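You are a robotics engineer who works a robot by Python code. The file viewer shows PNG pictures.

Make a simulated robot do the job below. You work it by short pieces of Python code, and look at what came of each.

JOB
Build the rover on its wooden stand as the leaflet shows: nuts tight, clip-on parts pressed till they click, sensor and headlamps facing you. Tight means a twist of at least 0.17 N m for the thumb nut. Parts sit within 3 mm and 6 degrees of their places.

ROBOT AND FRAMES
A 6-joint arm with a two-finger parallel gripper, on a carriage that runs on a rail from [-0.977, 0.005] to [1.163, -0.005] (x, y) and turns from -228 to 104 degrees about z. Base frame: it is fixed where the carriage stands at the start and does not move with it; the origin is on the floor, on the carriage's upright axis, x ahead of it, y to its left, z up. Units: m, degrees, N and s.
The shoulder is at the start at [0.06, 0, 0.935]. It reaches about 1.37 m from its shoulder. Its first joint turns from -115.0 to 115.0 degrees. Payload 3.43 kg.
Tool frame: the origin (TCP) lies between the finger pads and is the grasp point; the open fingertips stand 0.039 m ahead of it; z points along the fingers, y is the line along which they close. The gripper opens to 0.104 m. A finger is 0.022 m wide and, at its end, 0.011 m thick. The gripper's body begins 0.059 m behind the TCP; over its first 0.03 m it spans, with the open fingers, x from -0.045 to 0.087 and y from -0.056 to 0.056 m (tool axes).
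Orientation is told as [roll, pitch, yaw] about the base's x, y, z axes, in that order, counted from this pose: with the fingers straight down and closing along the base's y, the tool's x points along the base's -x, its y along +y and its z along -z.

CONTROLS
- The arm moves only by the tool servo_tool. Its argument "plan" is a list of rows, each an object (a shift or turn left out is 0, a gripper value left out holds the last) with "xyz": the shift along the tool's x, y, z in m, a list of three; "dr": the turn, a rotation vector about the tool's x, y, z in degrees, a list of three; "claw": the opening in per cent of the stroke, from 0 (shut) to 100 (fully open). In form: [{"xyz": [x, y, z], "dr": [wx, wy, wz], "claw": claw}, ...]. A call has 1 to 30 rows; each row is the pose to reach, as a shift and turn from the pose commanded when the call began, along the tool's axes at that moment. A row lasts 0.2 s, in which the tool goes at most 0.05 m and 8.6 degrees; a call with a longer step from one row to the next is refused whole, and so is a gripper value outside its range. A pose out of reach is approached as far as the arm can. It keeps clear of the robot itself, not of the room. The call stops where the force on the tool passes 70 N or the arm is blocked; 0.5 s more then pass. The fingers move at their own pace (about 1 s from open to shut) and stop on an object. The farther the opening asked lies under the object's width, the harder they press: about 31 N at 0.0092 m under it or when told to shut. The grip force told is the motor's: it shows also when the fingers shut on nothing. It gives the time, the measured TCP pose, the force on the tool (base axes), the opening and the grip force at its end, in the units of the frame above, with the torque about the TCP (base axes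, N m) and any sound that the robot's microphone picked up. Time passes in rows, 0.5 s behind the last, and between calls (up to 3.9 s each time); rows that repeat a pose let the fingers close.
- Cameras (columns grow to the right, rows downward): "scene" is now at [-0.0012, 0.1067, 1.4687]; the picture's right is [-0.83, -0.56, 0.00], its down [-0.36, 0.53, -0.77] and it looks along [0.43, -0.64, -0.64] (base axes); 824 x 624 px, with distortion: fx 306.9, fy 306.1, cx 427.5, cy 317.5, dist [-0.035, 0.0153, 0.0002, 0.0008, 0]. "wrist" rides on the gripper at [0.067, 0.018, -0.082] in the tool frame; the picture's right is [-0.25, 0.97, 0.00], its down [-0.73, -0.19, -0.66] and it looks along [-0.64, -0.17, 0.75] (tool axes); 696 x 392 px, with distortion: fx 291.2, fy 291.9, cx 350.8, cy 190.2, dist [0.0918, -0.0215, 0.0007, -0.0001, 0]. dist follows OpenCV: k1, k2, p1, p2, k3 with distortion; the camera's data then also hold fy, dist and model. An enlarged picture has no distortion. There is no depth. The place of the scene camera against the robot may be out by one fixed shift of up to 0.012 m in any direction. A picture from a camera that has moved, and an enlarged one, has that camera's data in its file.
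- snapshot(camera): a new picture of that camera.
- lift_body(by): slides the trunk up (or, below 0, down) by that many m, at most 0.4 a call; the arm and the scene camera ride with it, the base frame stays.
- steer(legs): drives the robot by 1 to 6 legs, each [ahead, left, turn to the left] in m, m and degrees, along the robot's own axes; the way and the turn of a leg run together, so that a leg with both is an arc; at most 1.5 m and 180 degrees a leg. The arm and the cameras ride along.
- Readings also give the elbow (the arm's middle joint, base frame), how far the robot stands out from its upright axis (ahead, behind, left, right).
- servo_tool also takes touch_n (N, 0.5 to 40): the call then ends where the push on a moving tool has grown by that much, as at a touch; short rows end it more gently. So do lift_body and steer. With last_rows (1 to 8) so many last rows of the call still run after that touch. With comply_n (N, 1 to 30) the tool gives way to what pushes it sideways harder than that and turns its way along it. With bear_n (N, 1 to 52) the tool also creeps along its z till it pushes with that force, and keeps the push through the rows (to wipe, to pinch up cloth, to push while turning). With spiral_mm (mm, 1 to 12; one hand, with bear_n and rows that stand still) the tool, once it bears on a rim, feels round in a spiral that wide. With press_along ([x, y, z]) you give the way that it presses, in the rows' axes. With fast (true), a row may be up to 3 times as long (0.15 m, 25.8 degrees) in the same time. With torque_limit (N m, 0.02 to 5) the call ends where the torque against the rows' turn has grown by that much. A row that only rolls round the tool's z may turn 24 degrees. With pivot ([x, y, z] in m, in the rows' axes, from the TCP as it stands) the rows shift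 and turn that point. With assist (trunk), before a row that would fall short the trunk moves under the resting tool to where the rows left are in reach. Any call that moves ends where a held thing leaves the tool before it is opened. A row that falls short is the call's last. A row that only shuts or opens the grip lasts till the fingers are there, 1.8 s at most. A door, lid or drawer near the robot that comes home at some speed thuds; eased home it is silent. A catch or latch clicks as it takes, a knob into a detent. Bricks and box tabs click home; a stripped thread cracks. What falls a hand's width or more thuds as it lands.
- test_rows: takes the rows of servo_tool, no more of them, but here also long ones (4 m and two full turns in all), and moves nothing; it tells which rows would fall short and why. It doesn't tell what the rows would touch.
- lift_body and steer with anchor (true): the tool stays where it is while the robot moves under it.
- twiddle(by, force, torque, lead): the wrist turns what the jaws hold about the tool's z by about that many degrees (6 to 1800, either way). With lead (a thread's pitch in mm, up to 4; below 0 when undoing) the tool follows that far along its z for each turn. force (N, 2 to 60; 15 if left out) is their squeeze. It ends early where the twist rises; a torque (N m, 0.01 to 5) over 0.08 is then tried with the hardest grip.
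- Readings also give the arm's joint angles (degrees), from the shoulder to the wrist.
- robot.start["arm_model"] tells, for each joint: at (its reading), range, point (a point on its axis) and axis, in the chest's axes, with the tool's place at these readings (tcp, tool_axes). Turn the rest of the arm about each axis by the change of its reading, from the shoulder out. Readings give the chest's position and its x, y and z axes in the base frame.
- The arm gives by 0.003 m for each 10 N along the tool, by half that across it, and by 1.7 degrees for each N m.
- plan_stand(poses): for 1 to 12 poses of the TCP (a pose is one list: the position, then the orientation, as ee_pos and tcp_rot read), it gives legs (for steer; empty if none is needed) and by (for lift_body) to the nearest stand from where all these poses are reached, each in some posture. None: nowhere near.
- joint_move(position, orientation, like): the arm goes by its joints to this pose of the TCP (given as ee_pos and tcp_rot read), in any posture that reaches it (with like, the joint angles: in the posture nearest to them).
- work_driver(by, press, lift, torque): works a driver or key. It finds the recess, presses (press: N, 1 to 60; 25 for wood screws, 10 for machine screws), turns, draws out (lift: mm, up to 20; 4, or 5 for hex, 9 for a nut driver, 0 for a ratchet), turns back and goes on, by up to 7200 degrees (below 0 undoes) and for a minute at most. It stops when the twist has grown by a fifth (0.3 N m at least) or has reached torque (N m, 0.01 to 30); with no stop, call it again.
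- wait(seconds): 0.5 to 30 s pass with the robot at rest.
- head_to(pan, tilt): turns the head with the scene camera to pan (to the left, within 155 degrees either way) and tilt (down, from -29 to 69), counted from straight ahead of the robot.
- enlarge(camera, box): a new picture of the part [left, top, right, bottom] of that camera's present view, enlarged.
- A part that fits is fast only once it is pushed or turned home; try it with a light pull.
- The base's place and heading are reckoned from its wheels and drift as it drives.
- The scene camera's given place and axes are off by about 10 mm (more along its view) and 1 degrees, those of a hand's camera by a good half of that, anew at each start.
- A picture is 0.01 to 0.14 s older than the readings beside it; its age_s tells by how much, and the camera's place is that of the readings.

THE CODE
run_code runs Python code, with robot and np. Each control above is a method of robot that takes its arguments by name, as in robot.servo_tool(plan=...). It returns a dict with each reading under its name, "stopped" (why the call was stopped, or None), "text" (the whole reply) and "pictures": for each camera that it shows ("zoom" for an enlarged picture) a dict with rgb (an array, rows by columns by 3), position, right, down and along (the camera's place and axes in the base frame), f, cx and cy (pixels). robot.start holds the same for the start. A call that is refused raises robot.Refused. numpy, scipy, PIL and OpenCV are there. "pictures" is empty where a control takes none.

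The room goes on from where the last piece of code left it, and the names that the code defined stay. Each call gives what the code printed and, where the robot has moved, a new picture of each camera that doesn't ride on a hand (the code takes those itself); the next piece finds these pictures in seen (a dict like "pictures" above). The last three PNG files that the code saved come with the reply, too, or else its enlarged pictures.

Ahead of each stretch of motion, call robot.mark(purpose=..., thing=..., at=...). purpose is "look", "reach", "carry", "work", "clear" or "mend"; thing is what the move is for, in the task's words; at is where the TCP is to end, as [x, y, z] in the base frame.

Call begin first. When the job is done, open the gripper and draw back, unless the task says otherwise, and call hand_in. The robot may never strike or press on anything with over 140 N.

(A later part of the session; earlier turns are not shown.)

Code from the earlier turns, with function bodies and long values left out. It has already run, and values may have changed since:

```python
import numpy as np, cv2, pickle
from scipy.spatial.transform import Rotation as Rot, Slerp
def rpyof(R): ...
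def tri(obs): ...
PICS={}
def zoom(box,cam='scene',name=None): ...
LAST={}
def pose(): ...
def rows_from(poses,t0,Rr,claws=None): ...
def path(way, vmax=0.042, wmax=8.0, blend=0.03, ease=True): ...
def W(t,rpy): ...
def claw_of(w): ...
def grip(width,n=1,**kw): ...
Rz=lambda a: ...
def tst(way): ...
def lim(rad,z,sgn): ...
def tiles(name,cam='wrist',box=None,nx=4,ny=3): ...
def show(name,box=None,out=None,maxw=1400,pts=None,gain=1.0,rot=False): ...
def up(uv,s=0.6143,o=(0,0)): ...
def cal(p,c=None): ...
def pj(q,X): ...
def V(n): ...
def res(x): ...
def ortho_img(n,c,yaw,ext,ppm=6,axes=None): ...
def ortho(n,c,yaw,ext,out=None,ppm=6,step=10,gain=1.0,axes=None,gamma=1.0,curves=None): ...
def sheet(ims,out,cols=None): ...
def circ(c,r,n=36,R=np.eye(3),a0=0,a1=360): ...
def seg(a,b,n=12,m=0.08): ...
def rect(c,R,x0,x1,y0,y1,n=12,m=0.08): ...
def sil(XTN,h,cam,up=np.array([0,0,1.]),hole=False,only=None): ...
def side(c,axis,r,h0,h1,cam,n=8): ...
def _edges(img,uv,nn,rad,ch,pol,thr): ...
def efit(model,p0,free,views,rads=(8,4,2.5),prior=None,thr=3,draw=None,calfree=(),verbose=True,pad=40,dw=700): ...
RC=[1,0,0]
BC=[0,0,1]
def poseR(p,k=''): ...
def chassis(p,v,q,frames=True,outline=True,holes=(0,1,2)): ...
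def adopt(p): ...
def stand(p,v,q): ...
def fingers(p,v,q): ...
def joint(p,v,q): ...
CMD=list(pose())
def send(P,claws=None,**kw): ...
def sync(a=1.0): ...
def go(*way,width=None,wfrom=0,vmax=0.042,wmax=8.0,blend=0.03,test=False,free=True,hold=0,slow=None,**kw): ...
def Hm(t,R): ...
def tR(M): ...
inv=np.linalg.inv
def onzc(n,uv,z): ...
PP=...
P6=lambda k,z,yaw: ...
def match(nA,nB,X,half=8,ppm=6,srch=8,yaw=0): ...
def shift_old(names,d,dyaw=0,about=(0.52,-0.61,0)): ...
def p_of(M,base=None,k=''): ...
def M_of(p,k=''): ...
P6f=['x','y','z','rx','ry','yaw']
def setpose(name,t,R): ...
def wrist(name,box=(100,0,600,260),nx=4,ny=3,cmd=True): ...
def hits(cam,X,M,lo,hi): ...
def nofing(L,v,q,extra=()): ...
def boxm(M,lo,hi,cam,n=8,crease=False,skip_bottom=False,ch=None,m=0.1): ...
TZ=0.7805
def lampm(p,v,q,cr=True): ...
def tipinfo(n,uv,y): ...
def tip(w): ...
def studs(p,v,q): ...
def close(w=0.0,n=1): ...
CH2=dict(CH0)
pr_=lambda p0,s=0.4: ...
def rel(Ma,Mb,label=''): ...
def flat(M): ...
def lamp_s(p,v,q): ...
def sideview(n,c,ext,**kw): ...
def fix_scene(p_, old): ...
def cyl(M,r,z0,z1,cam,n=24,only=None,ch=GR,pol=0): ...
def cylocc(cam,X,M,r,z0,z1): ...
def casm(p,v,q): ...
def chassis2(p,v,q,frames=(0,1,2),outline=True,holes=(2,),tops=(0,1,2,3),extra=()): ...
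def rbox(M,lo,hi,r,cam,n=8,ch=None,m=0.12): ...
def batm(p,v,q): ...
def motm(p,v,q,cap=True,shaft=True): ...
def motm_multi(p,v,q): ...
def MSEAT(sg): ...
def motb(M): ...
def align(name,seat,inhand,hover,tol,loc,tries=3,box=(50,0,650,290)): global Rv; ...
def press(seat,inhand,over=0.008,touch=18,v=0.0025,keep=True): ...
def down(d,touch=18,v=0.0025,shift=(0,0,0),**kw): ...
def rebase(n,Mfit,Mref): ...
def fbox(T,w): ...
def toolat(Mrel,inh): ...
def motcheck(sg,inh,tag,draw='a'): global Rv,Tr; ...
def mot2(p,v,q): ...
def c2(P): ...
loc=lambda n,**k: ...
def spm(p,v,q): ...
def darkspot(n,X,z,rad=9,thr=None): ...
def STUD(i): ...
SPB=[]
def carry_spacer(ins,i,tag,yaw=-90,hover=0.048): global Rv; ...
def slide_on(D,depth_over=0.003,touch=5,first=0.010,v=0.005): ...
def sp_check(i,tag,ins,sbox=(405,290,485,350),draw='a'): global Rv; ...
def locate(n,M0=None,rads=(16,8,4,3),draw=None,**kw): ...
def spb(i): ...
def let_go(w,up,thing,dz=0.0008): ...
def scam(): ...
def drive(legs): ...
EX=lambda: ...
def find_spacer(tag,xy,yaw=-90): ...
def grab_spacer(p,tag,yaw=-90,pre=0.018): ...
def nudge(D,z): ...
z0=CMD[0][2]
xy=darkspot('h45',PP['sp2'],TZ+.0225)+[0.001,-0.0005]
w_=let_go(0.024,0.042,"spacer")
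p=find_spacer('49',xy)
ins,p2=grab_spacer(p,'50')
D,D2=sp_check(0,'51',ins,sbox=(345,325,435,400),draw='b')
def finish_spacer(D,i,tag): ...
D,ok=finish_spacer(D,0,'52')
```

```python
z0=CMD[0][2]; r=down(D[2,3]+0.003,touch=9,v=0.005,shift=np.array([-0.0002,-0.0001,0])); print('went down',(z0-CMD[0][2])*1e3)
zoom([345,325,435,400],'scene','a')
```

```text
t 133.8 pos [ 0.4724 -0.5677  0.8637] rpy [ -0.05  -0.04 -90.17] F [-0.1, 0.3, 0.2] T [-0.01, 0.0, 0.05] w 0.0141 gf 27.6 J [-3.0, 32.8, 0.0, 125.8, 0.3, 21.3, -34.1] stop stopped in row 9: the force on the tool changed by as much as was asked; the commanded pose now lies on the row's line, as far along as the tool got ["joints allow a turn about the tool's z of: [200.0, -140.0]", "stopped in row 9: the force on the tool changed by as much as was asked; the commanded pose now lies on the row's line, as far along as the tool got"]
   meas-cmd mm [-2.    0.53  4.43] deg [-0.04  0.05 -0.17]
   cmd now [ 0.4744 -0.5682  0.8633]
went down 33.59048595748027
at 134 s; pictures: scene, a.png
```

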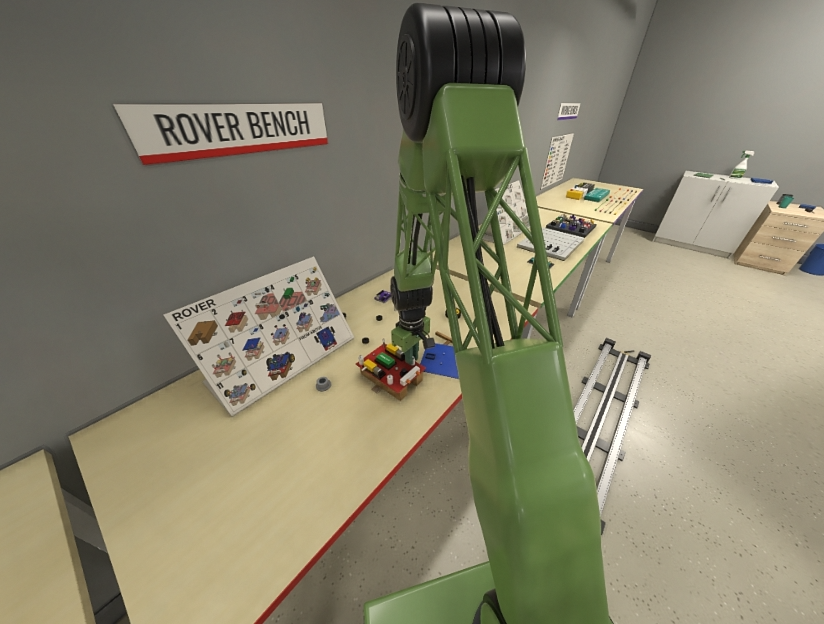

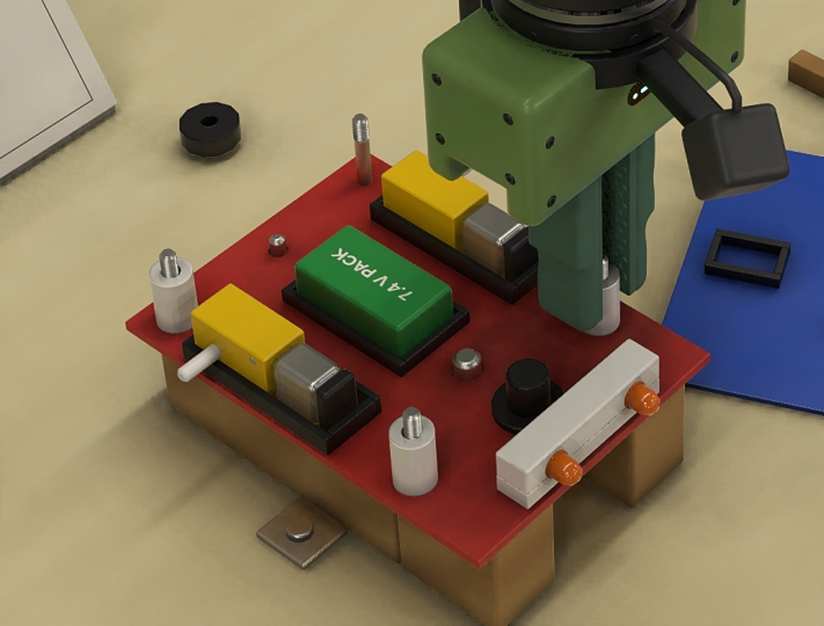

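```python
SPB.append(spb(0)); ROV=Hm([0.5211,-0.6114,0.8279],Rz(90.05))
xy=darkspot('h45',PP['sp4'],TZ+.0225)+[0.001,0]; print(xy)
w_=let_go(0.024,0.042,"spacer")
robot.mark(purpose="reach",thing="spacer",at=[*xy,0.815])
go(w_,W([xy[0]+0.012,xy[1]+0.015,0.89],-90),W([*xy,0.846],-90),width=0.028,wfrom=2)
wrist('h53f',box=(0,0,696,330),nx=4,ny=3); show('h53f',out='c')
p=find_spacer('53',xy); assert np.hypot(p['x']-xy[0],p['y']-xy[1])<0.006
ins,p2=grab_spacer(p,'54')
D=carry_spacer(ins,2,'55',hover=0.037)
D,D2=sp_check(2,'55',ins,sbox=(345,325,435,400),draw='b'); show('h53f',out='c')
```

```text
[ 0.2533 -0.8402]
t 134.3 pos [ 0.4725 -0.5677  0.8637] rpy [ -0.05  -0.04 -90.17] F [-0.4, 0.1, -0.4] T [0.0, 0.02, 0.0] w 0.0243 gf 0.2 J [-3.0, 32.8, 0.0, 125.8, 0.3, 21.3, -34.1] stop None ["joints allow a turn about the tool's z of: [200.0, -140.0]"]
t 137.0 pos [ 0.2523 -0.84    0.8467] rpy [  0.09   0.02 -90.12] F [0.0, 0.4, -0.2] T [0.02, -0.01, 0.0] w 0.0281 gf 0.1 J [-1.1, 53.6, 0.0, 74.3, 0.2, 52.2, -35.9] stop None ["joints allow a turn about the tool's z of: [200.0, -130.0]"]
   meas-cmd mm [-0.98  0.18  0.73] deg [ 0.02 -0.09 -0.12]
c scale 0.6143 box (0, 0, 2279, 1134) (1134, 2279, 3)
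x=0.25262(0.00005)  y=-0.84148(0.00009)
{'h53': (55, 0.96)}
t 138.2 pos [ 0.2513 -0.8429  0.8151] rpy [  0.07  -0.08 -89.96] F [0.9, -0.4, -0.5] T [-0.01, -0.01, 0.04] w 0.0281 gf 0.0 J [-1.2, 55.2, 0.0, 74.8, 0.2, 50.0, -35.9] stop None ["joints allow a turn about the tool's z of: [200.0, -130.0]"]
   meas-cmd mm [-1.35 -1.41 -0.08] deg [-0.08 -0.07  0.04]
x=0.25215(0.00003)  y=-0.84229(0.00014)  z=0.77968(0.00020)
{'g54': (66, 0.41)}
before closing [-0.0008 -0.0005  0.0356]
t 139.0 pos [ 0.2513 -0.8428  0.8154] rpy [  0.06  -0.09 -89.96] F [-0.9, 0.2, -0.2] T [-0.03, 0.01, 0.02] w 0.0138 gf 30.3 J [-1.2, 55.2, 0.0, 74.8, 0.2, 50.0, -35.9] stop None ['mean force: [0.19, 0.16, -0.25]', "joints allow a turn about the tool's z of: [200.0, -130.0]"]
x=0.25246(0.00005)  y=-0.84243(0.00004)
{'c54': (41, 0.68)}
in hand [-0.001  -0.0002  0.0356]
t 141.7 pos [ 0.4752 -0.6827  0.9023] rpy [  0.13  -0.01 -90.19] F [0.0, 0.4, 0.4] T [0.0, -0.04, -0.04] w 0.0138 gf 31.3 J [-8.1, 34.8, 0.0, 112.1, 0.2, 33.1, -29.0] stop None ["joints allow a turn about the tool's z of: [200.0, -140.0]"]
   meas-cmd mm [ 0.7  -0.56  1.89] deg [-0.01 -0.13 -0.19]
x=0.52029(0.00006)  y=-0.61127(0.00006)  z=0.82756(0.00012)  rx=0.02254(0.05936)  ry=-0.14668(0.05887)  yaw=89.98870(0.05353)
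{'h55': (51, 0.22)}
spacer to stud (rover mm) [-0.08 -0.87 37.51]
x=0.52029(0.00006)  y=-0.61127(0.00006)  z=0.82757(0.00011)  rx=0.02183(0.05956)  ry=-0.14900(0.05865)  yaw=89.98516(0.05321)
{'h55': (53, 0.21)}
x=0.52001(0.00022)  y=-0.60921(0.00025)  z=0.82810(0.00033)  rx=0.05383(0.05030)  ry=-0.12704(0.04145)  yaw=89.77605(0.03807)
{'s55': (191, 0.23)}
wrist: spacer to stud (rover mm) [-0.09 -0.88 37.5 ]
x=-0.07089(0.00021)  y=0.04566(0.00006)  z=0.03889(0.00031)
{'h55r': (41, 0.54), 's55r': (26, 1.08)}
stereo [ 0.78 -1.16 38.89]
c scale 0.6143 box (0, 0, 2279, 1134) (1134, 2279, 3)
at 142 s; pictures: scene, a.png, b.png, c.png
```

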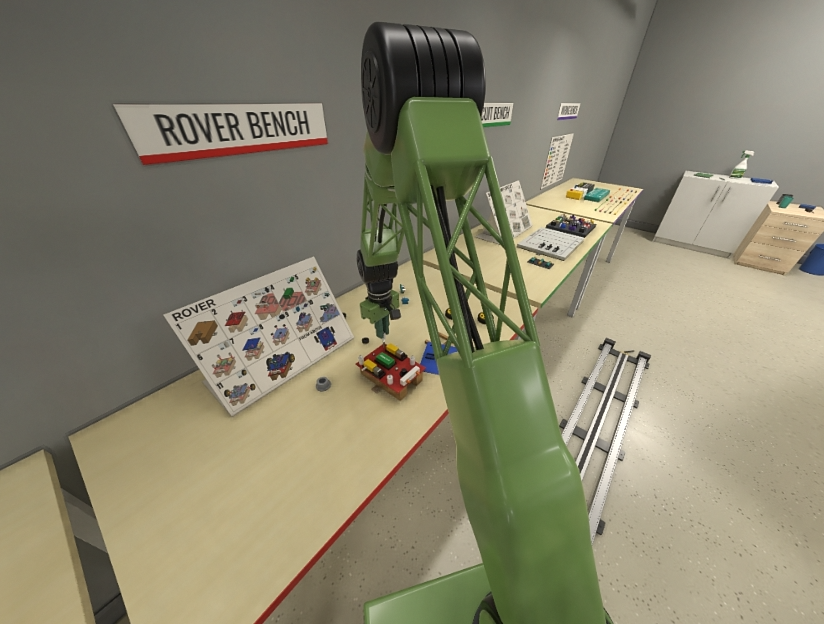

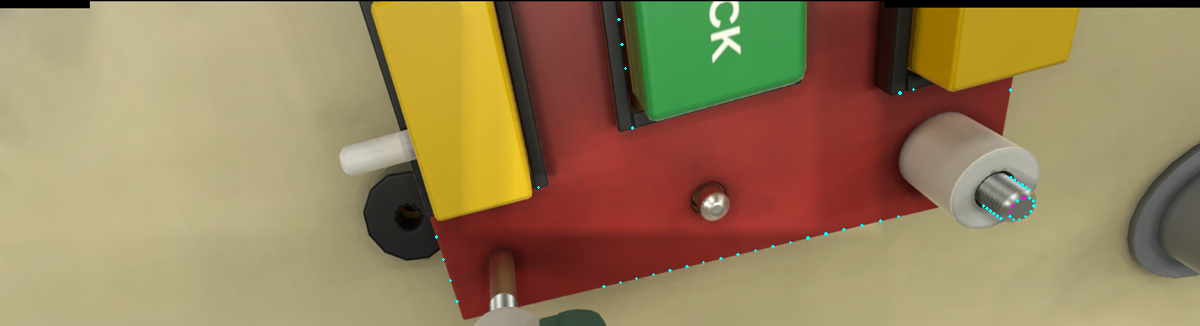

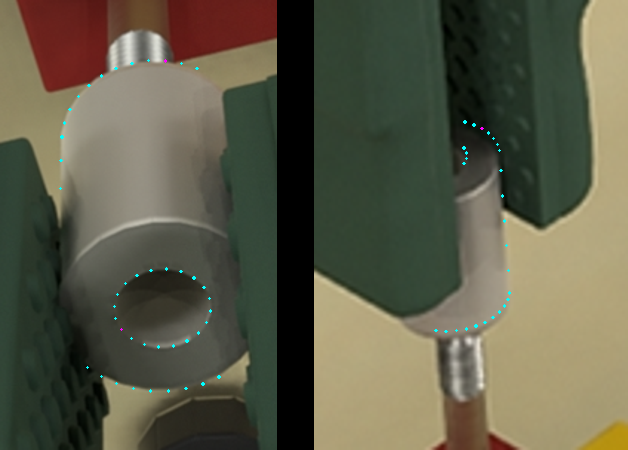

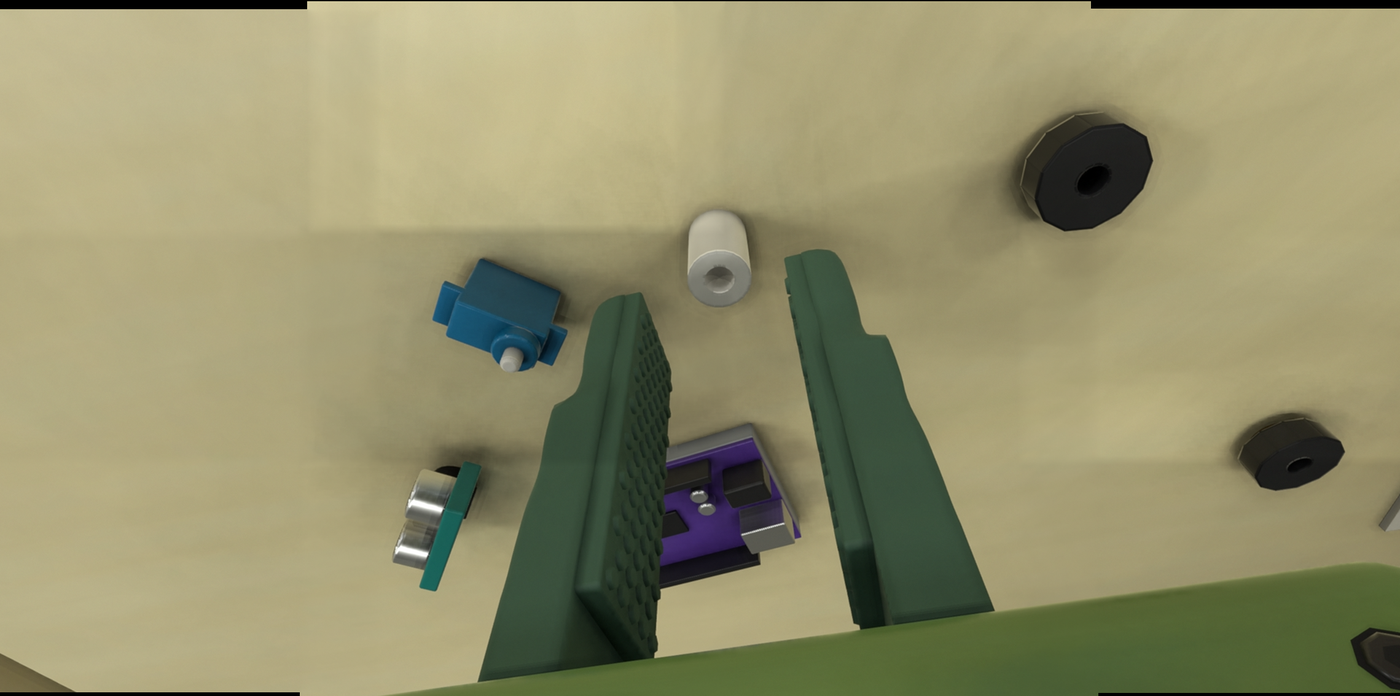

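```python
D[:3,3]=[-0.0003,-0.0009,0.0375]
ok=slide_on(D,touch=9,first=0.003,v=0.004); print(ok)
zoom([345,325,435,400],'scene','a')
```

```text
t 144.6 pos [ 0.4731 -0.6824  0.8646] rpy [  0.1    0.03 -90.11] F [-0.3, -0.1, 0.3] T [-0.02, 0.01, 0.0] w 0.0138 gf 30.8 J [-8.0, 37.2, 0.0, 113.2, 0.2, 29.6, -29.1] stop stopped in row 12: the force on the tool changed by as much as was asked; the commanded pose now lies on the row's line, as far along as the tool got ["joints allow a turn about the tool's z of: [200.0, -140.0]", "stopped in row 12: the force on the tool changed by as much as was asked; the commanded pose now lies on the row's line, as far along as the tool got"]
   meas-cmd mm [-0.54 -0.53  4.66] deg [ 0.03 -0.1  -0.11]
   cmd now [ 0.4736 -0.6819  0.8641]
went down mm 36.3 of 37.5
True
at 145 s; pictures: scene, a.png
```

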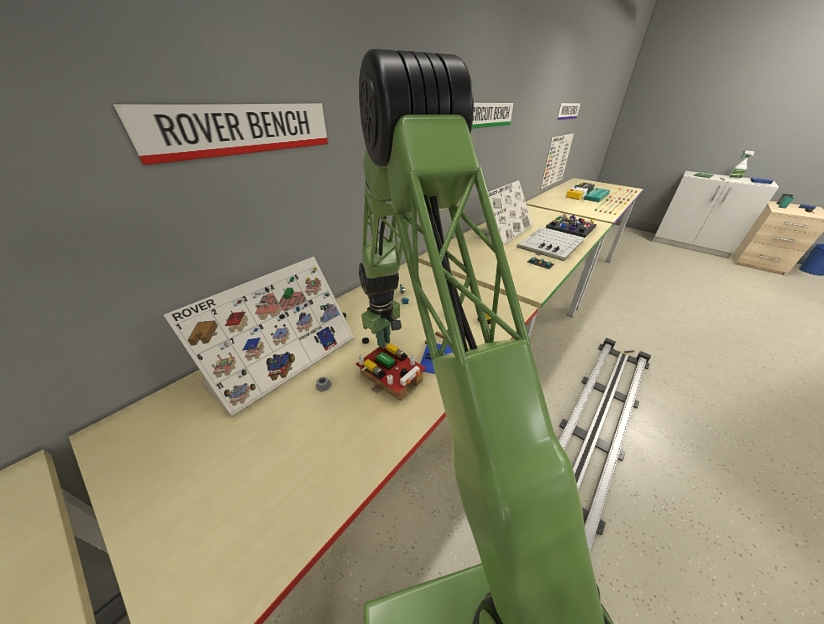

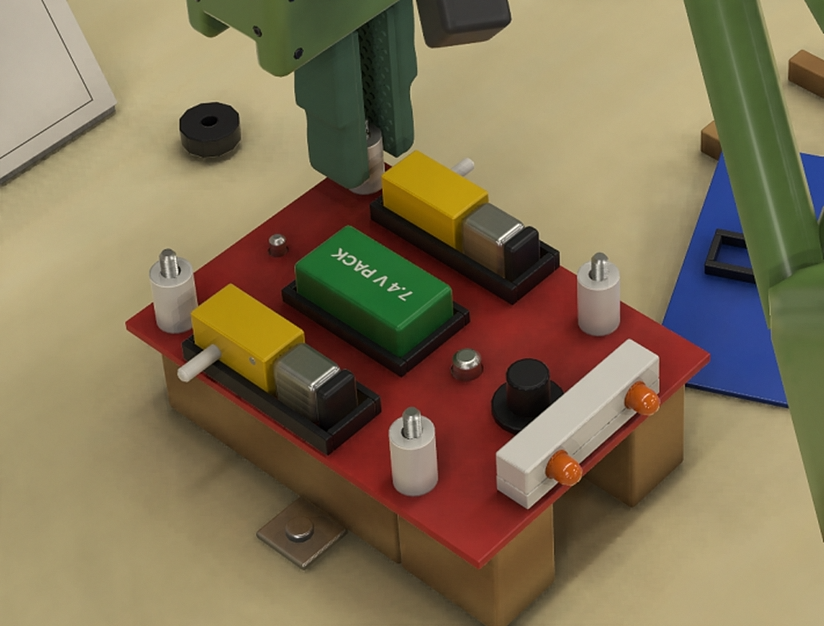

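```python
SPB.append(spb(2))
obs=dict(FL=[('h20',.6734,(359,353)),('s4',.6958,(994,258))],
 FR=[('h20',.6734,(122,573)),('s4',.6958,(1056,166)),('s45',.8788,(836,350)),('h14',.7007,(947,711)),('h39',.6264,(133,227))],
 RL=[('h3',.4685,(566,593)),('s45',.8788,(1024,540)),('h2',.6143,(157,373)),('h26',.6264,(364,644))],
 RR=[('h1',.6143,(278,313)),('h2',.6143,(126,475)),('s4',.6958,(1260,233))],
 pL=[('h20',.6734,(77,279)),('s45',.8788,(899,461)),('s4',.6958,(1101,253)),('h3',.4685,(662,606))],
 pR=[('s45',.8788,(916,400)),('s4',.6958,(1126,212)),('h3',.4685,(680,639)),('h14',.7007,(714,661))],
 pB=[('s45',.8788,(1010,451)),('h3',.4685,(608,634)),('h2',.6143,(164,442))])
DP={}
for k,o in obs.items():
    DP[k],e=tri([(V(n),up(uv,s)) for n,s,uv in o]); print(k,DP[k],np.round(np.array(e)*1e3,1))
def kabsch(A,B):
    A=np.array(A);B=np.array(B); R,_=Rot.align_vectors(B-B.mean(0),A-A.mean(0)); R=R.as_matrix(); return Hm(B.mean(0)-R@A.mean(0),R)
Md=kabsch([STUD(i)[:3,3] for i in range(4)],[DP[k] for k in('FL','FR','RL','RR')]); print(p_of(Md))
for k in DP: print(k,np.round((inv(Md)@np.r_[DP[k],1])[:3]*1e3,1))
sheet([ortho(n,Md[:3,3],0,(-95,70,-70,70),ppm=4.3,axes=Md[:3,:3]) for n in('s45','h20','s4','h1')],'a',2)
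```

```text
FL [ 0.4338 -0.5558  0.7866] [0.6 0.6]
FR [ 0.3476 -0.5924  0.7989] [1.3 0.7 1.9 1.2 1.3]
RL [ 0.3845 -0.4493  0.784 ] [1.1 1.7 1.4 1.1]
RR [ 0.3008 -0.4874  0.7982] [0.9 0.5 0.8]
pL [ 0.3874 -0.5224  0.7926] [1.5 1.9 1.  0.1]
pR [ 0.3724 -0.528   0.8066] [10.5  6.   9.6 20.8]
pB [ 0.3455 -0.4827  0.793 ] [1.  0.4 1.2]
{'x': np.float64(0.37216387578213544), 'y': np.float64(-0.5334725977143083), 'z': np.float64(0.7921280826495083), 'rx': np.float64(-8.179182271046116), 'ry': np.float64(-0.839697865727363), 'yaw': np.float64(-65.7831441759781)}
FL [45.6 47.4  0.5]
FR [ 43.8 -47.   -0.5]
RL [-71.8  46.3  -0.5]
RR [-71.1 -46.7   0.5]
pL [-3.9 18.2  3.2]
pR [-4.7  0.4 14.8]
pB [-57.2  -3.7   1.2]
at 145 s; pictures: a.png
```

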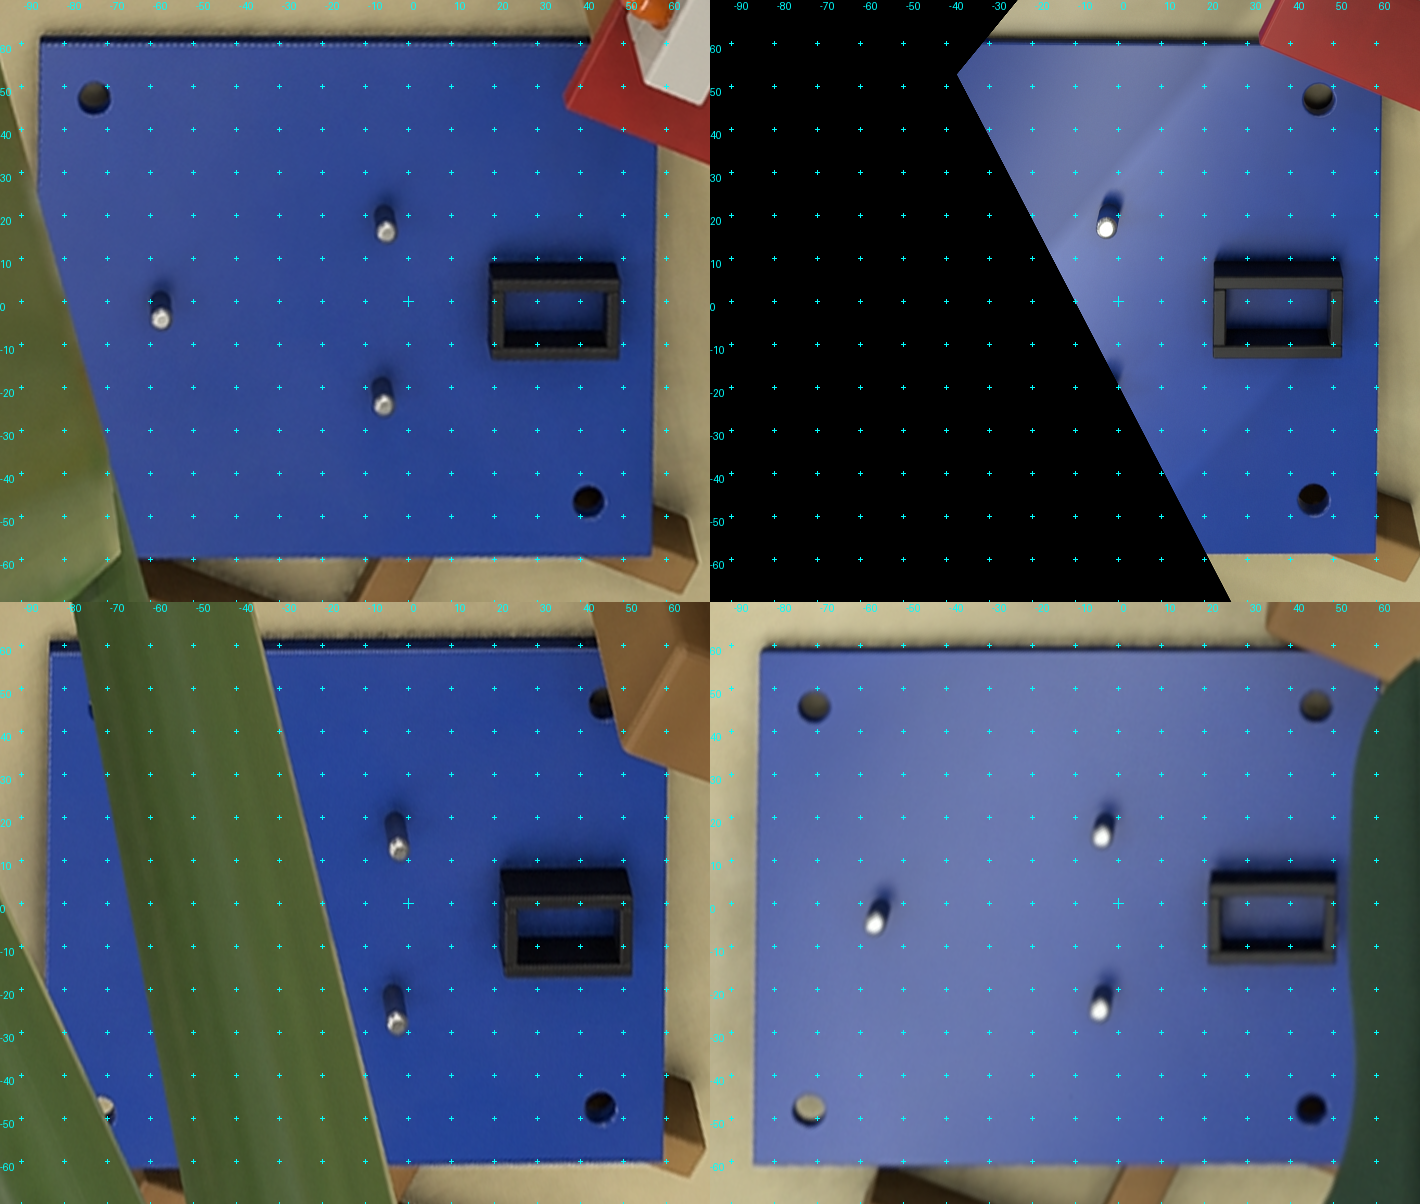

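```python
YB=[-.5,-.5,1]
def deck(p,v,q,frame=True,holes=(0,1,2,3),pins=(0,1,2),extra=(),k=''):
    M=M_of(p,v+'.') if v+'.x' in p else M_of(p,k); R=M[:3,:3]; c=M[:3,3]; cam=q['position']; u=R[:,2]; L=[]
    L.append((*sil(rect(c,R,p['d0'],p['d1'],-p['dW'],p['dW'],30,0.03),p['dth'],cam,u,only='top'),YB,-1))
    for i in holes:
        b=c+R@[p['dhf'] if i<2 else p['dhr'],(1,-1,1,-1)[i]*p['dhy'],0]
        L.append((*sil(circ(b,p['dr'],20,R),p['dth'],cam,u,hole=True,only='top'),YB,1))
    if frame:
        c2=c+R@[p['sfx'],0,p['sfh']]; a,b,w=p['sfa'],p['sfb'],p['sfw']
        L.append((*sil(rect(c2,R,-a,a,-b,b,8),p['sfh'],cam,u,only='top'),BC,1))
        L.append((*sil(rect(c2,R,-a+w,a-w,-b+w,b-w,8,0.15),p['sfh'],cam,u,hole=True,only='top'),BC,-1))
    for i in pins:
        b=c+R@[(p['p1x'],p['p1x'],p['p2x'])[i],(1,-1,0)[i]*p['p1y'],p['ph']]
        X,T,N=circ(b,p['pr'],10,R); L.append((X,T,np.ones(10,bool),RC,-1))
    return nofing(L,v,q,[(M@e[0],e[1],e[2]) for e in extra])
DK=dict(d0=-.0842,d1=.060,dW=.0596,dth=.0034,dhf=.0449,dhr=-.0717,dhy=.0468,dr=.0037,sfx=.0365,sfh=.006,sfa=.0148,sfb=.0093,sfw=.0028,p1x=-.0025,p2x=-.0545,p1y=.020,ph=.006,pr=.0017)
def locdeck(n,M0,rads=(16,8,4,3),tilt=1.0,draw=None,zs=.002,**kw):
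    p=p_of(M0,DK); m=lambda p,v,q:deck(p,v,q,**kw); z0=p['z']
    p=efit(m,p,['x','y','z'],[n],rads=rads[:2],prior={'z':(z0,.0005)},verbose=False)
    p=efit(m,p,P6f,[n],rads=rads[1:],prior={'rx':(p['rx'],tilt),'ry':(p['ry'],tilt),'yaw':(p['yaw'],1),'z':(z0,zs)},draw=draw,dw=1100); return M_of(p)
Md=Md@Hm([0,0,0],Rz(-0.4)); Md1=locdeck('h20',Md,pins=(0,)); Md2=locdeck('h1',Md)
Rt0=np.array([[0,1,0],[1,0,0],[0,0,-1.]])   # tool axes in the deck frame: x to its left, y to its front, z down
def deckgrip(Md,h): return tR(Md@Hm([DK['sfx'],0,h+tip(0.030)],Rt0))
g,Rg=deckgrip(Md1,0.030); print(g,rpyof(Rg))
w_=let_go(0.024,0.042,"spacer")
robot.mark(purpose="reach",thing="blue deck plate",at=list(deckgrip(Md1,0.001)[0]))
g2,_=deckgrip(Md1,0.075)
go(w_,W(g2,Rg),W(g,Rg),width=0.042,wfrom=2)
wrist('h56',box=(0,0,696,300),nx=4,ny=3); show('h56')
```

```text
x=0.37426(0.00022)  y=-0.53285(0.00014)  z=0.79357(0.00032)  rx=-7.56728(0.08492)  ry=-0.19381(0.18515)  yaw=-66.49333(0.05568)
{'h20': (77, 0.22)}
x=0.36853(0.00067)  y=-0.53420(0.00015)  z=0.78950(0.00074)  rx=-8.85050(0.18894)  ry=-0.33086(0.21819)  yaw=-66.32944(0.12165)
{'h1': (122, 0.18)}
[ 0.3954 -0.5632  0.8487] [   0.1955   -7.5672 -156.5191]
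t 145.3 pos [ 0.472  -0.683   0.8653] rpy [  0.13  -0.13 -90.12] F [-0.2, 0.3, -0.4] T [-0.01, 0.0, -0.01] w 0.0241 gf 0.0 J [-8.0, 37.2, 0.0, 113.2, 0.2, 29.6, -29.1] stop None ["joints allow a turn about the tool's z of: [200.0, -140.0]"]
t 148.2 pos [ 0.3955 -0.5655  0.8504] rpy [   0.15   -7.31 -156.31] F [0.6, 0.8, -0.3] T [0.02, -0.06, 0.0] w 0.042 gf 0.1 J [1.7, 34.9, 0.0, 123.8, -12.3, 15.0, 39.2] stop None ["joints allow a turn about the tool's z of: [130.0, -210.0]"]
   meas-cmd mm [ 0.02 -2.24  1.74] deg [ 0.14 -0.21  0.21]
h56 scale 0.5602 box (0, 0, 2499, 1133) (1133, 2499, 3)
at 148 s; pictures: scene, h56.png
```

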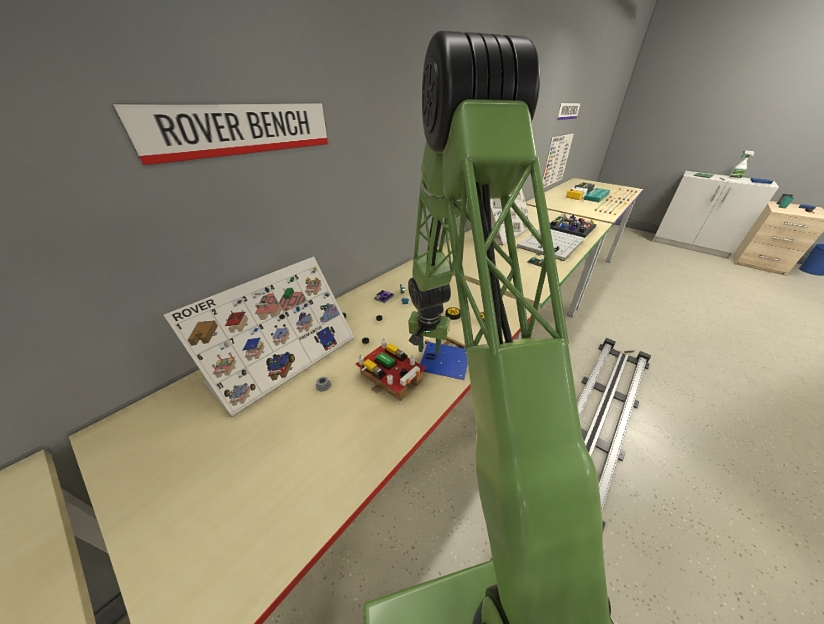

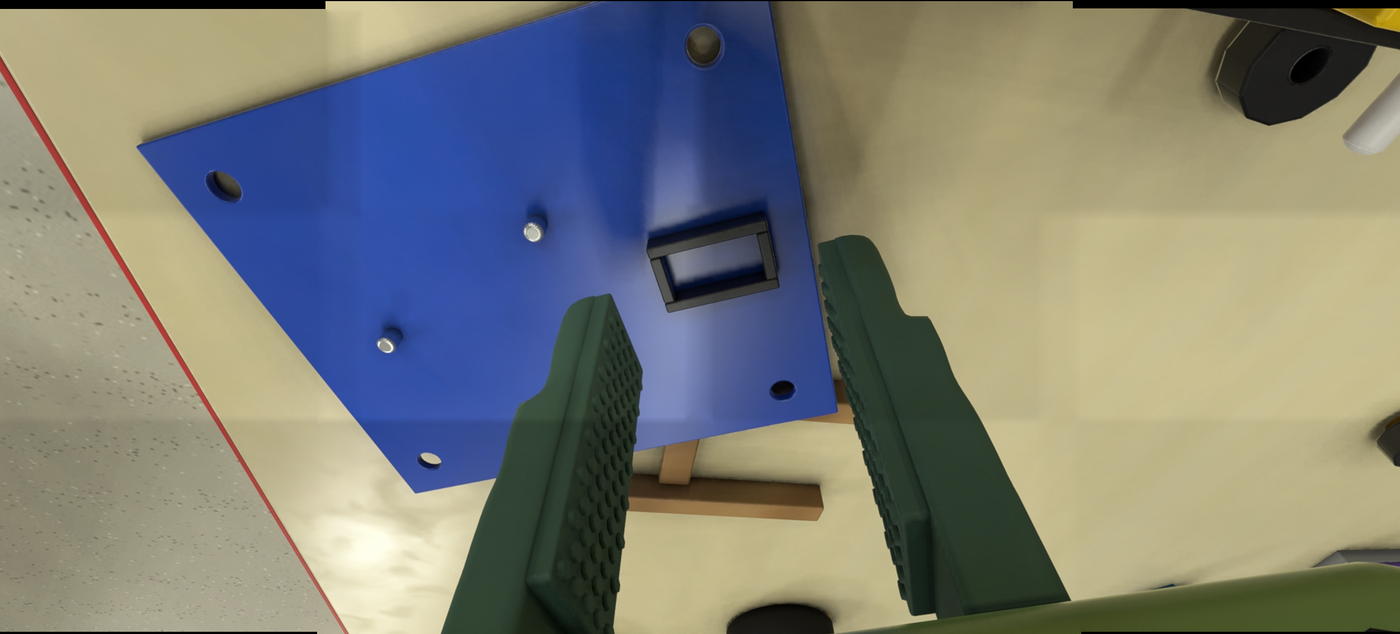

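```python
KD=dict(h56=dict(),h20=dict(pins=(0,)),s45=dict(holes=(1,2)),h1=dict(),h3=dict(holes=(2,)))
p0=dict(DK); fr_=[]; pri_={'dhy':(CH2['sty'],5e-5),'dhf':(CH2['stf'],2e-5),'dhr':(CH2['str'],5e-5),'dth':(.0034,1e-5)}
for v in KD:
    M0=locdeck(v,Md1,rads=(24,10,5,3),**KD[v]); p0=p_of(M0,p0,v+'.'); fr_+=[v+'.'+k for k in P6f]; pri_[v+'.rx']=(-7.8,.5); pri_[v+'.ry']=(-.2,.5)
gd=[k for k in DK]
for k in gd: pri_.setdefault(k,(DK[k],.001))
pd_=efit(lambda p,v,q:deck(p,v,q,**KD[v]),p0,gd+fr_,list(KD),rads=(6,4,3),prior=pri_,verbose=False)
print({k:round(float(pd_[k])*1e3,2) for k in gd})
for k in gd: DK[k]=pd_[k]
Md=locdeck('h56',M_of(pd_,'h56.'),rads=(6,4,3),draw='a')
```

```text
x=0.36946(0.00005)  y=-0.53309(0.00003)  z=0.79036(0.00006)  rx=-8.50244(0.03689)  ry=0.03187(0.04706)  yaw=-66.67483(0.02786)
{'h56': (138, 0.17)}
x=0.37439(0.00022)  y=-0.53277(0.00014)  z=0.79376(0.00030)  rx=-7.53895(0.08184)  ry=-0.09998(0.16854)  yaw=-66.50238(0.05589)
{'h20': (79, 0.22)}
x=0.37457(0.00099)  y=-0.52819(0.00067)  z=0.79594(0.00112)  rx=-8.15375(0.15798)  ry=-0.33618(0.20108)  yaw=-66.32586(0.18167)
{'s45': (125, 0.25)}
x=0.36873(0.00066)  y=-0.53420(0.00015)  z=0.78975(0.00074)  rx=-8.76046(0.18657)  ry=-0.29299(0.21572)  yaw=-66.35713(0.12163)
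{'h1': (122, 0.2)}
x=0.37404(0.00237)  y=-0.53475(0.00047)  z=0.79348(0.00136)  rx=-7.90017(0.60531)  ry=-0.24282(0.54697)  yaw=-66.83814(0.51563)
{'h3': (19, 0.09)}
{'d0': -84.55, 'd1': 59.72, 'dW': 59.64, 'dth': 3.4, 'dhf': 44.89, 'dhr': -71.66, 'dhy': 46.83, 'dr': 3.58, 'sfx': 35.48, 'sfh': 5.82, 'sfa': 14.8, 'sfb': 9.36, 'sfw': 2.96, 'p1x': -4.15, 'p2x': -55.95, 'p1y': 19.92, 'ph': 5.65, 'pr': 1.9}
x=0.36963(0.00003)  y=-0.53330(0.00002)  z=0.79041(0.00004)  rx=-8.49161(0.03198)  ry=-0.06591(0.03091)  yaw=-66.64274(0.02018)
{'h56': (161, 0.13)}
at 148 s; pictures: a.png
```

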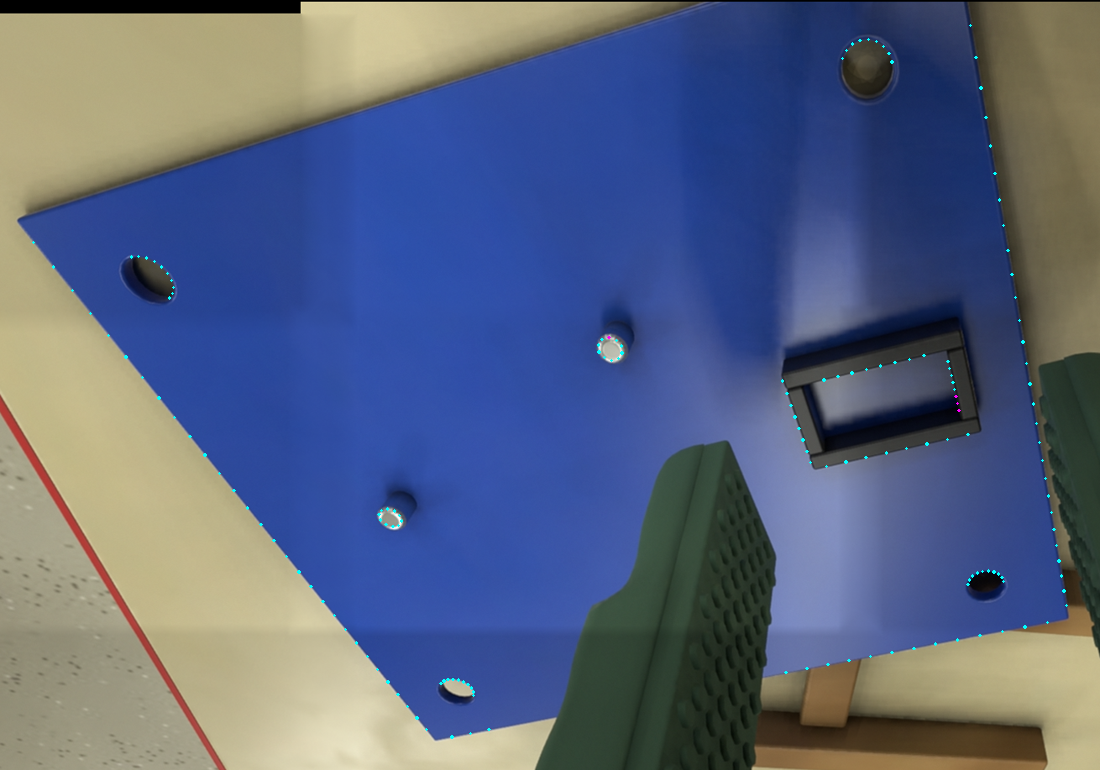

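```python
g1,Rg=deckgrip(Md,0.012); g0,_=deckgrip(Md,-0.002)
go(W(g1,Rg),width=0.036,vmax=0.015)
wrist('h57',box=(0,0,696,300),nx=4,ny=3); Md=locdeck('h57',Md,rads=(12,6,3),tilt=.3)
print('tool in deck',np.round((inv(Md)@Hm(*CMD))[:3,3]*1e3,2))
g0,Rg=deckgrip(Md,-0.002)
r=go(W(g0,Rg),vmax=0.002,touch_n=3,free=False)
wrist('h58',box=(0,0,696,300),nx=4,ny=3); Md=locdeck('h58',Md,rads=(12,6,3),tilt=.3)
print('tool in deck',np.round((inv(Md)@Hm(*CMD))[:3,3]*1e3,2)); show('h58',(900,200,1700,750),'a',maxw=1000)
```

```text
t 149.1 pos [ 0.3886 -0.5637  0.8278] rpy [  -0.06   -8.2  -156.86] F [-0.3, 0.2, 0.6] T [0.01, -0.02, -0.01] w 0.0362 gf 0.2 J [2.0, 36.8, 0.0, 124.1, -18.0, 12.4, 45.0] stop None ["joints allow a turn about the tool's z of: [130.0, -220.0]"]
   meas-cmd mm [-0.18 -0.03  0.28] deg [ 0.23 -0.21 -0.23]
x=0.37019(0.00003)  y=-0.53366(0.00002)  z=0.79009(0.00004)  rx=-8.42056(0.02758)  ry=-0.12711(0.02717)  yaw=-66.40927(0.02192)
{'h57': (150, 0.18)}
tool in deck [34.99 -0.51 37.66]
t 151.2 pos [ 0.3878 -0.5638  0.8189] rpy [   0.02   -8.24 -156.79] F [-1.1, -1.1, 0.7] T [0.04, 0.02, -0.01] w 0.0362 gf 0.1 J [2.0, 37.6, 0.0, 124.2, -19.6, 11.5, 46.6] stop stopped in row 8: the force on the tool changed by as much as was asked; the commanded pose now lies on the row's line, as far along as the tool got ["joints allow a turn about the tool's z of: [130.0, -220.0]", "stopped in row 8: the force on the tool changed by as much as was asked; the commanded pose now lies on the row's line, as far along as the tool got"]
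   meas-cmd mm [0.27 0.95 5.53] deg [ 0.17 -0.12 -0.38]
   cmd now [ 0.388  -0.5644  0.8184]
x=0.36965(0.00006)  y=-0.53427(0.00003)  z=0.78992(0.00011)  rx=-8.36336(0.17219)  ry=0.73745(0.10620)  yaw=-66.47370(0.04042)
{'h58': (76, 0.63)}
tool in deck [34.53  0.52 29.28]
a scale 1.25 box (900, 200, 1700, 750) (1133, 2499, 3)
at 151 s; pictures: scene, a.png
```

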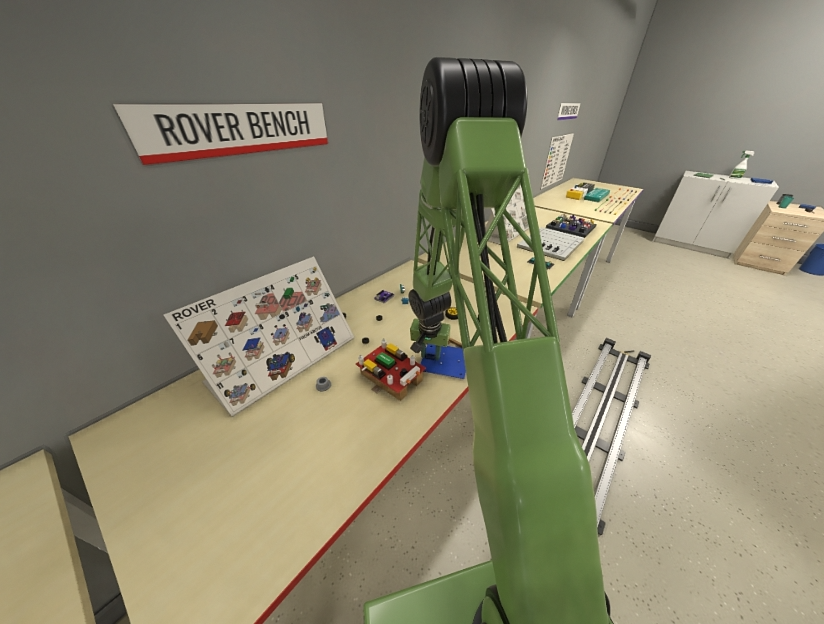

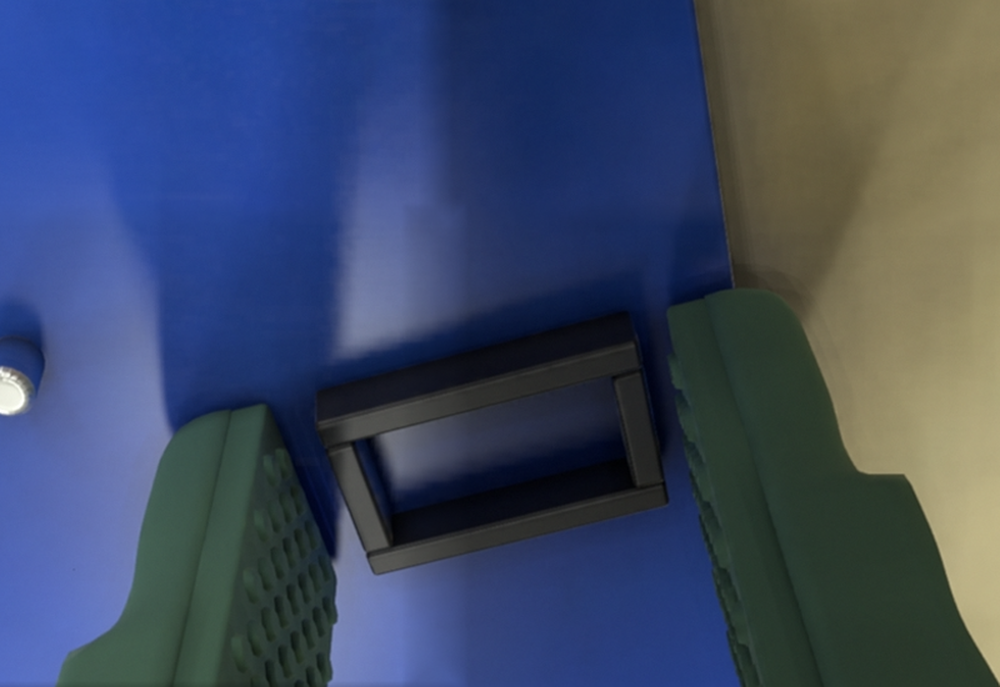

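```python
M57=Hm([0.37019,-0.53366,0.79009],poseR(dict(rx=-8.42,ry=-.127,yaw=-66.41)))
Md=locdeck('h58',M57@Hm([0,0,-0.0005],np.eye(3)),rads=(20,12,8,5,3),tilt=.15,draw='a')
print('tool in deck',np.round((inv(Md)@Hm(*CMD))[:3,3]*1e3,2))
```

```text
x=0.36980(0.00006)  y=-0.53420(0.00003)  z=0.79033(0.00011)  rx=-8.55610(0.08898)  ry=0.26623(0.09035)  yaw=-66.34668(0.03870)
{'h58': (73, 0.83)}
tool in deck [34.78  0.29 28.57]
at 151 s; pictures: a.png
```

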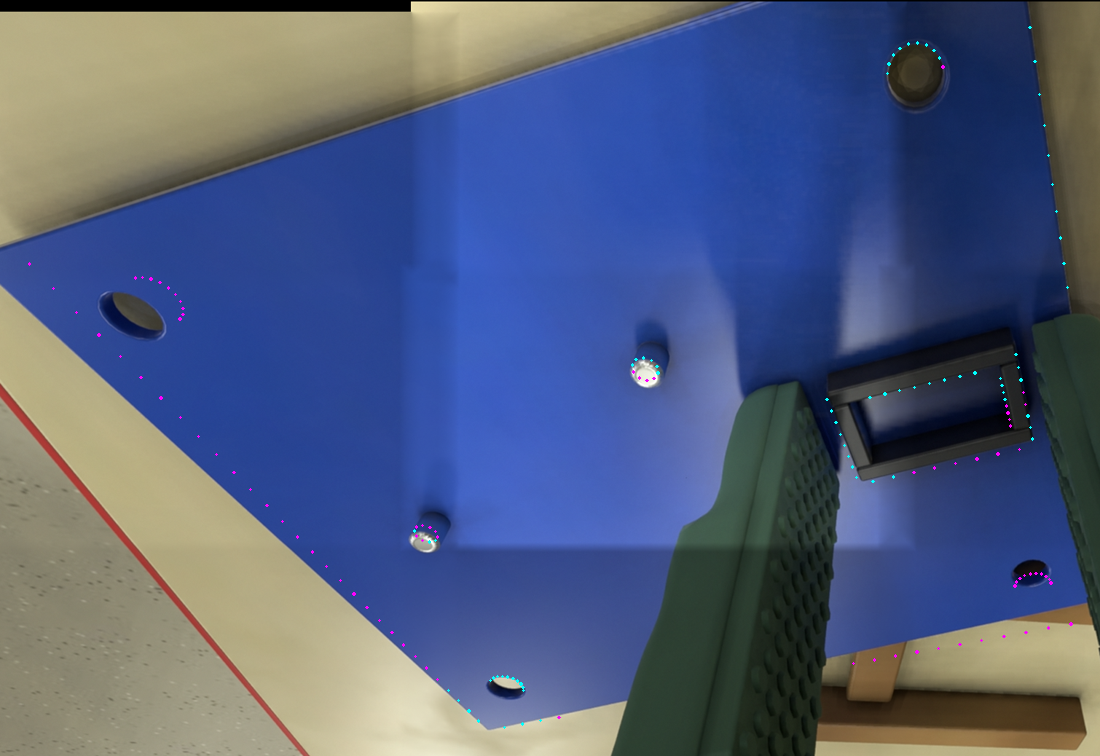

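```python
def score_fit(model,p,v):
    q=V(v); img=PICS[v]['rgb'].astype(np.float32); n=g=0
    for X,T,ok,ch,pol in model(p,v,q):
        uv=pj(q,X); tt=pj(q,X+1e-4*T)-uv; tt/=np.linalg.norm(tt,axis=1)[:,None]+1e-12
        off,good=_edges(img,uv,np.c_[-tt[:,1],tt[:,0]],3,ch,pol,3); g+=np.sum(good&ok&(np.abs(off)<1.2)); n+=ok.sum()
    return g,n
best=None
for a,b in((2,2),(3,3),(1.5,3),(3,1.5),(0,3),(4,4)):
    M0=M57@Hm([0.035,0.02,0],np.eye(3))@Hm([0,0,0],Rot.from_euler('xy',[a,b],degrees=True).as_matrix())@Hm([-0.035,-0.02,0],np.eye(3))
    p=efit(deck,p_of(M0,DK),P6f,['h58'],rads=(30,20,12,6,3),verbose=False); s=score_fit(deck,p,'h58'); print(a,b,s,[round(p[k],4) for k in P6f])
    if best is None or s[0]>best[0]: best=(s[0],p)
Md=M_of(best[1]); rel(Md@Hm([DK['sfx'],0,0],Rt0),Hm(*CMD),'tool vs frame'); print(LAST['contact_force'],LAST['torque'])
zoom([410,325,480,385],'scene','a')
```

```text
2 2 (np.int64(130), np.int64(147)) [np.float64(0.37), np.float64(-0.5341), np.float64(0.7905), np.float64(-5.6192), np.float64(2.1525), np.float64(-66.5589)]
3 3 (np.int64(130), np.int64(147)) [np.float64(0.37), np.float64(-0.5341), np.float64(0.7905), np.float64(-5.6192), np.float64(2.1522), np.float64(-66.5586)]
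1.5 3 (np.int64(130), np.int64(147)) [np.float64(0.37), np.float64(-0.5341), np.float64(0.7905), np.float64(-5.6192), np.float64(2.1522), np.float64(-66.5586)]
3 1.5 (np.int64(130), np.int64(147)) [np.float64(0.37), np.float64(-0.5341), np.float64(0.7905), np.float64(-5.6193), np.float64(2.1522), np.float64(-66.5587)]
0 3 (np.int64(130), np.int64(147)) [np.float64(0.37), np.float64(-0.5341), np.float64(0.7905), np.float64(-5.6192), np.float64(2.1523), np.float64(-66.5589)]
4 4 (np.int64(130), np.int64(147)) [np.float64(0.37), np.float64(-0.5341), np.float64(0.7905), np.float64(-5.6195), np.float64(2.1523), np.float64(-66.5586)]
tool vs frame mm [  1.58  -1.65 -29.5 ] deg [-2.25 -2.83  0.21]
[-1.1, -1.1, 0.7] [0.04, 0.02, -0.01]
at 151 s; pictures: a.png
```

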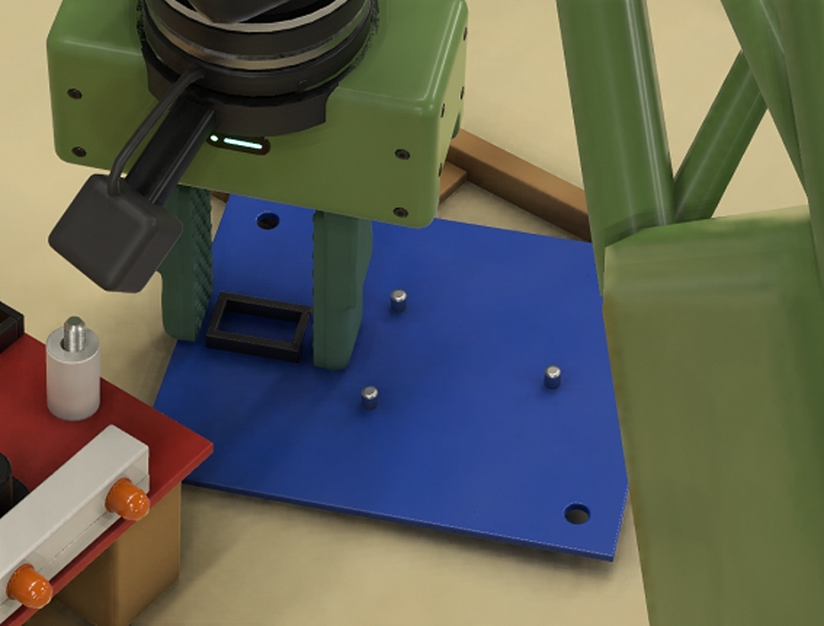

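```python
close(0.016)
wrist('h59',box=(0,0,696,300),nx=4,ny=3)
def deck_multi(n,M0s,draw=None,**kw):
    best=None; m=lambda p,v,q:deck(p,v,q,**kw)
    for M0 in M0s:
        p=efit(m,p_of(M0,DK),P6f,[n],rads=(30,20,12,6,3),verbose=False); s=score_fit(m,p,n)
        if best is None or s[0]>best[0][0]: best=(s,p)
    p=efit(m,best[1],P6f,[n],rads=(3,),draw=draw,dw=1100); print(best[0]); return M_of(p)
Md=deck_multi('h59',[Md,M57],draw='a'); rel(Md@Hm([DK['sfx'],0,0],Rt0),Hm(*CMD),'tool vs frame')
```

```text
t 152.1 pos [ 0.3878 -0.5638  0.819 ] rpy [   0.01   -8.23 -156.8 ] F [-0.3, 0.8, 0.3] T [0.0, 0.0, -0.02] w 0.03 gf 30.7 J [2.0, 37.6, 0.0, 124.2, -19.6, 11.6, 46.6] stop None ['mean force: [-0.16, -0.11, 0.42]', "joints allow a turn about the tool's z of: [130.0, -220.0]"]
x=0.36971(0.00003)  y=-0.53345(0.00002)  z=0.79058(0.00004)  rx=-6.45510(0.02683)  ry=1.46955(0.03086)  yaw=-66.50896(0.02193)
{'h59': (127, 0.27)}
(np.int64(117), np.int64(131))
tool vs frame mm [  1.15  -0.58 -29.  ] deg [-1.56 -1.99  0.19]
at 152 s; pictures: scene, a.png
```

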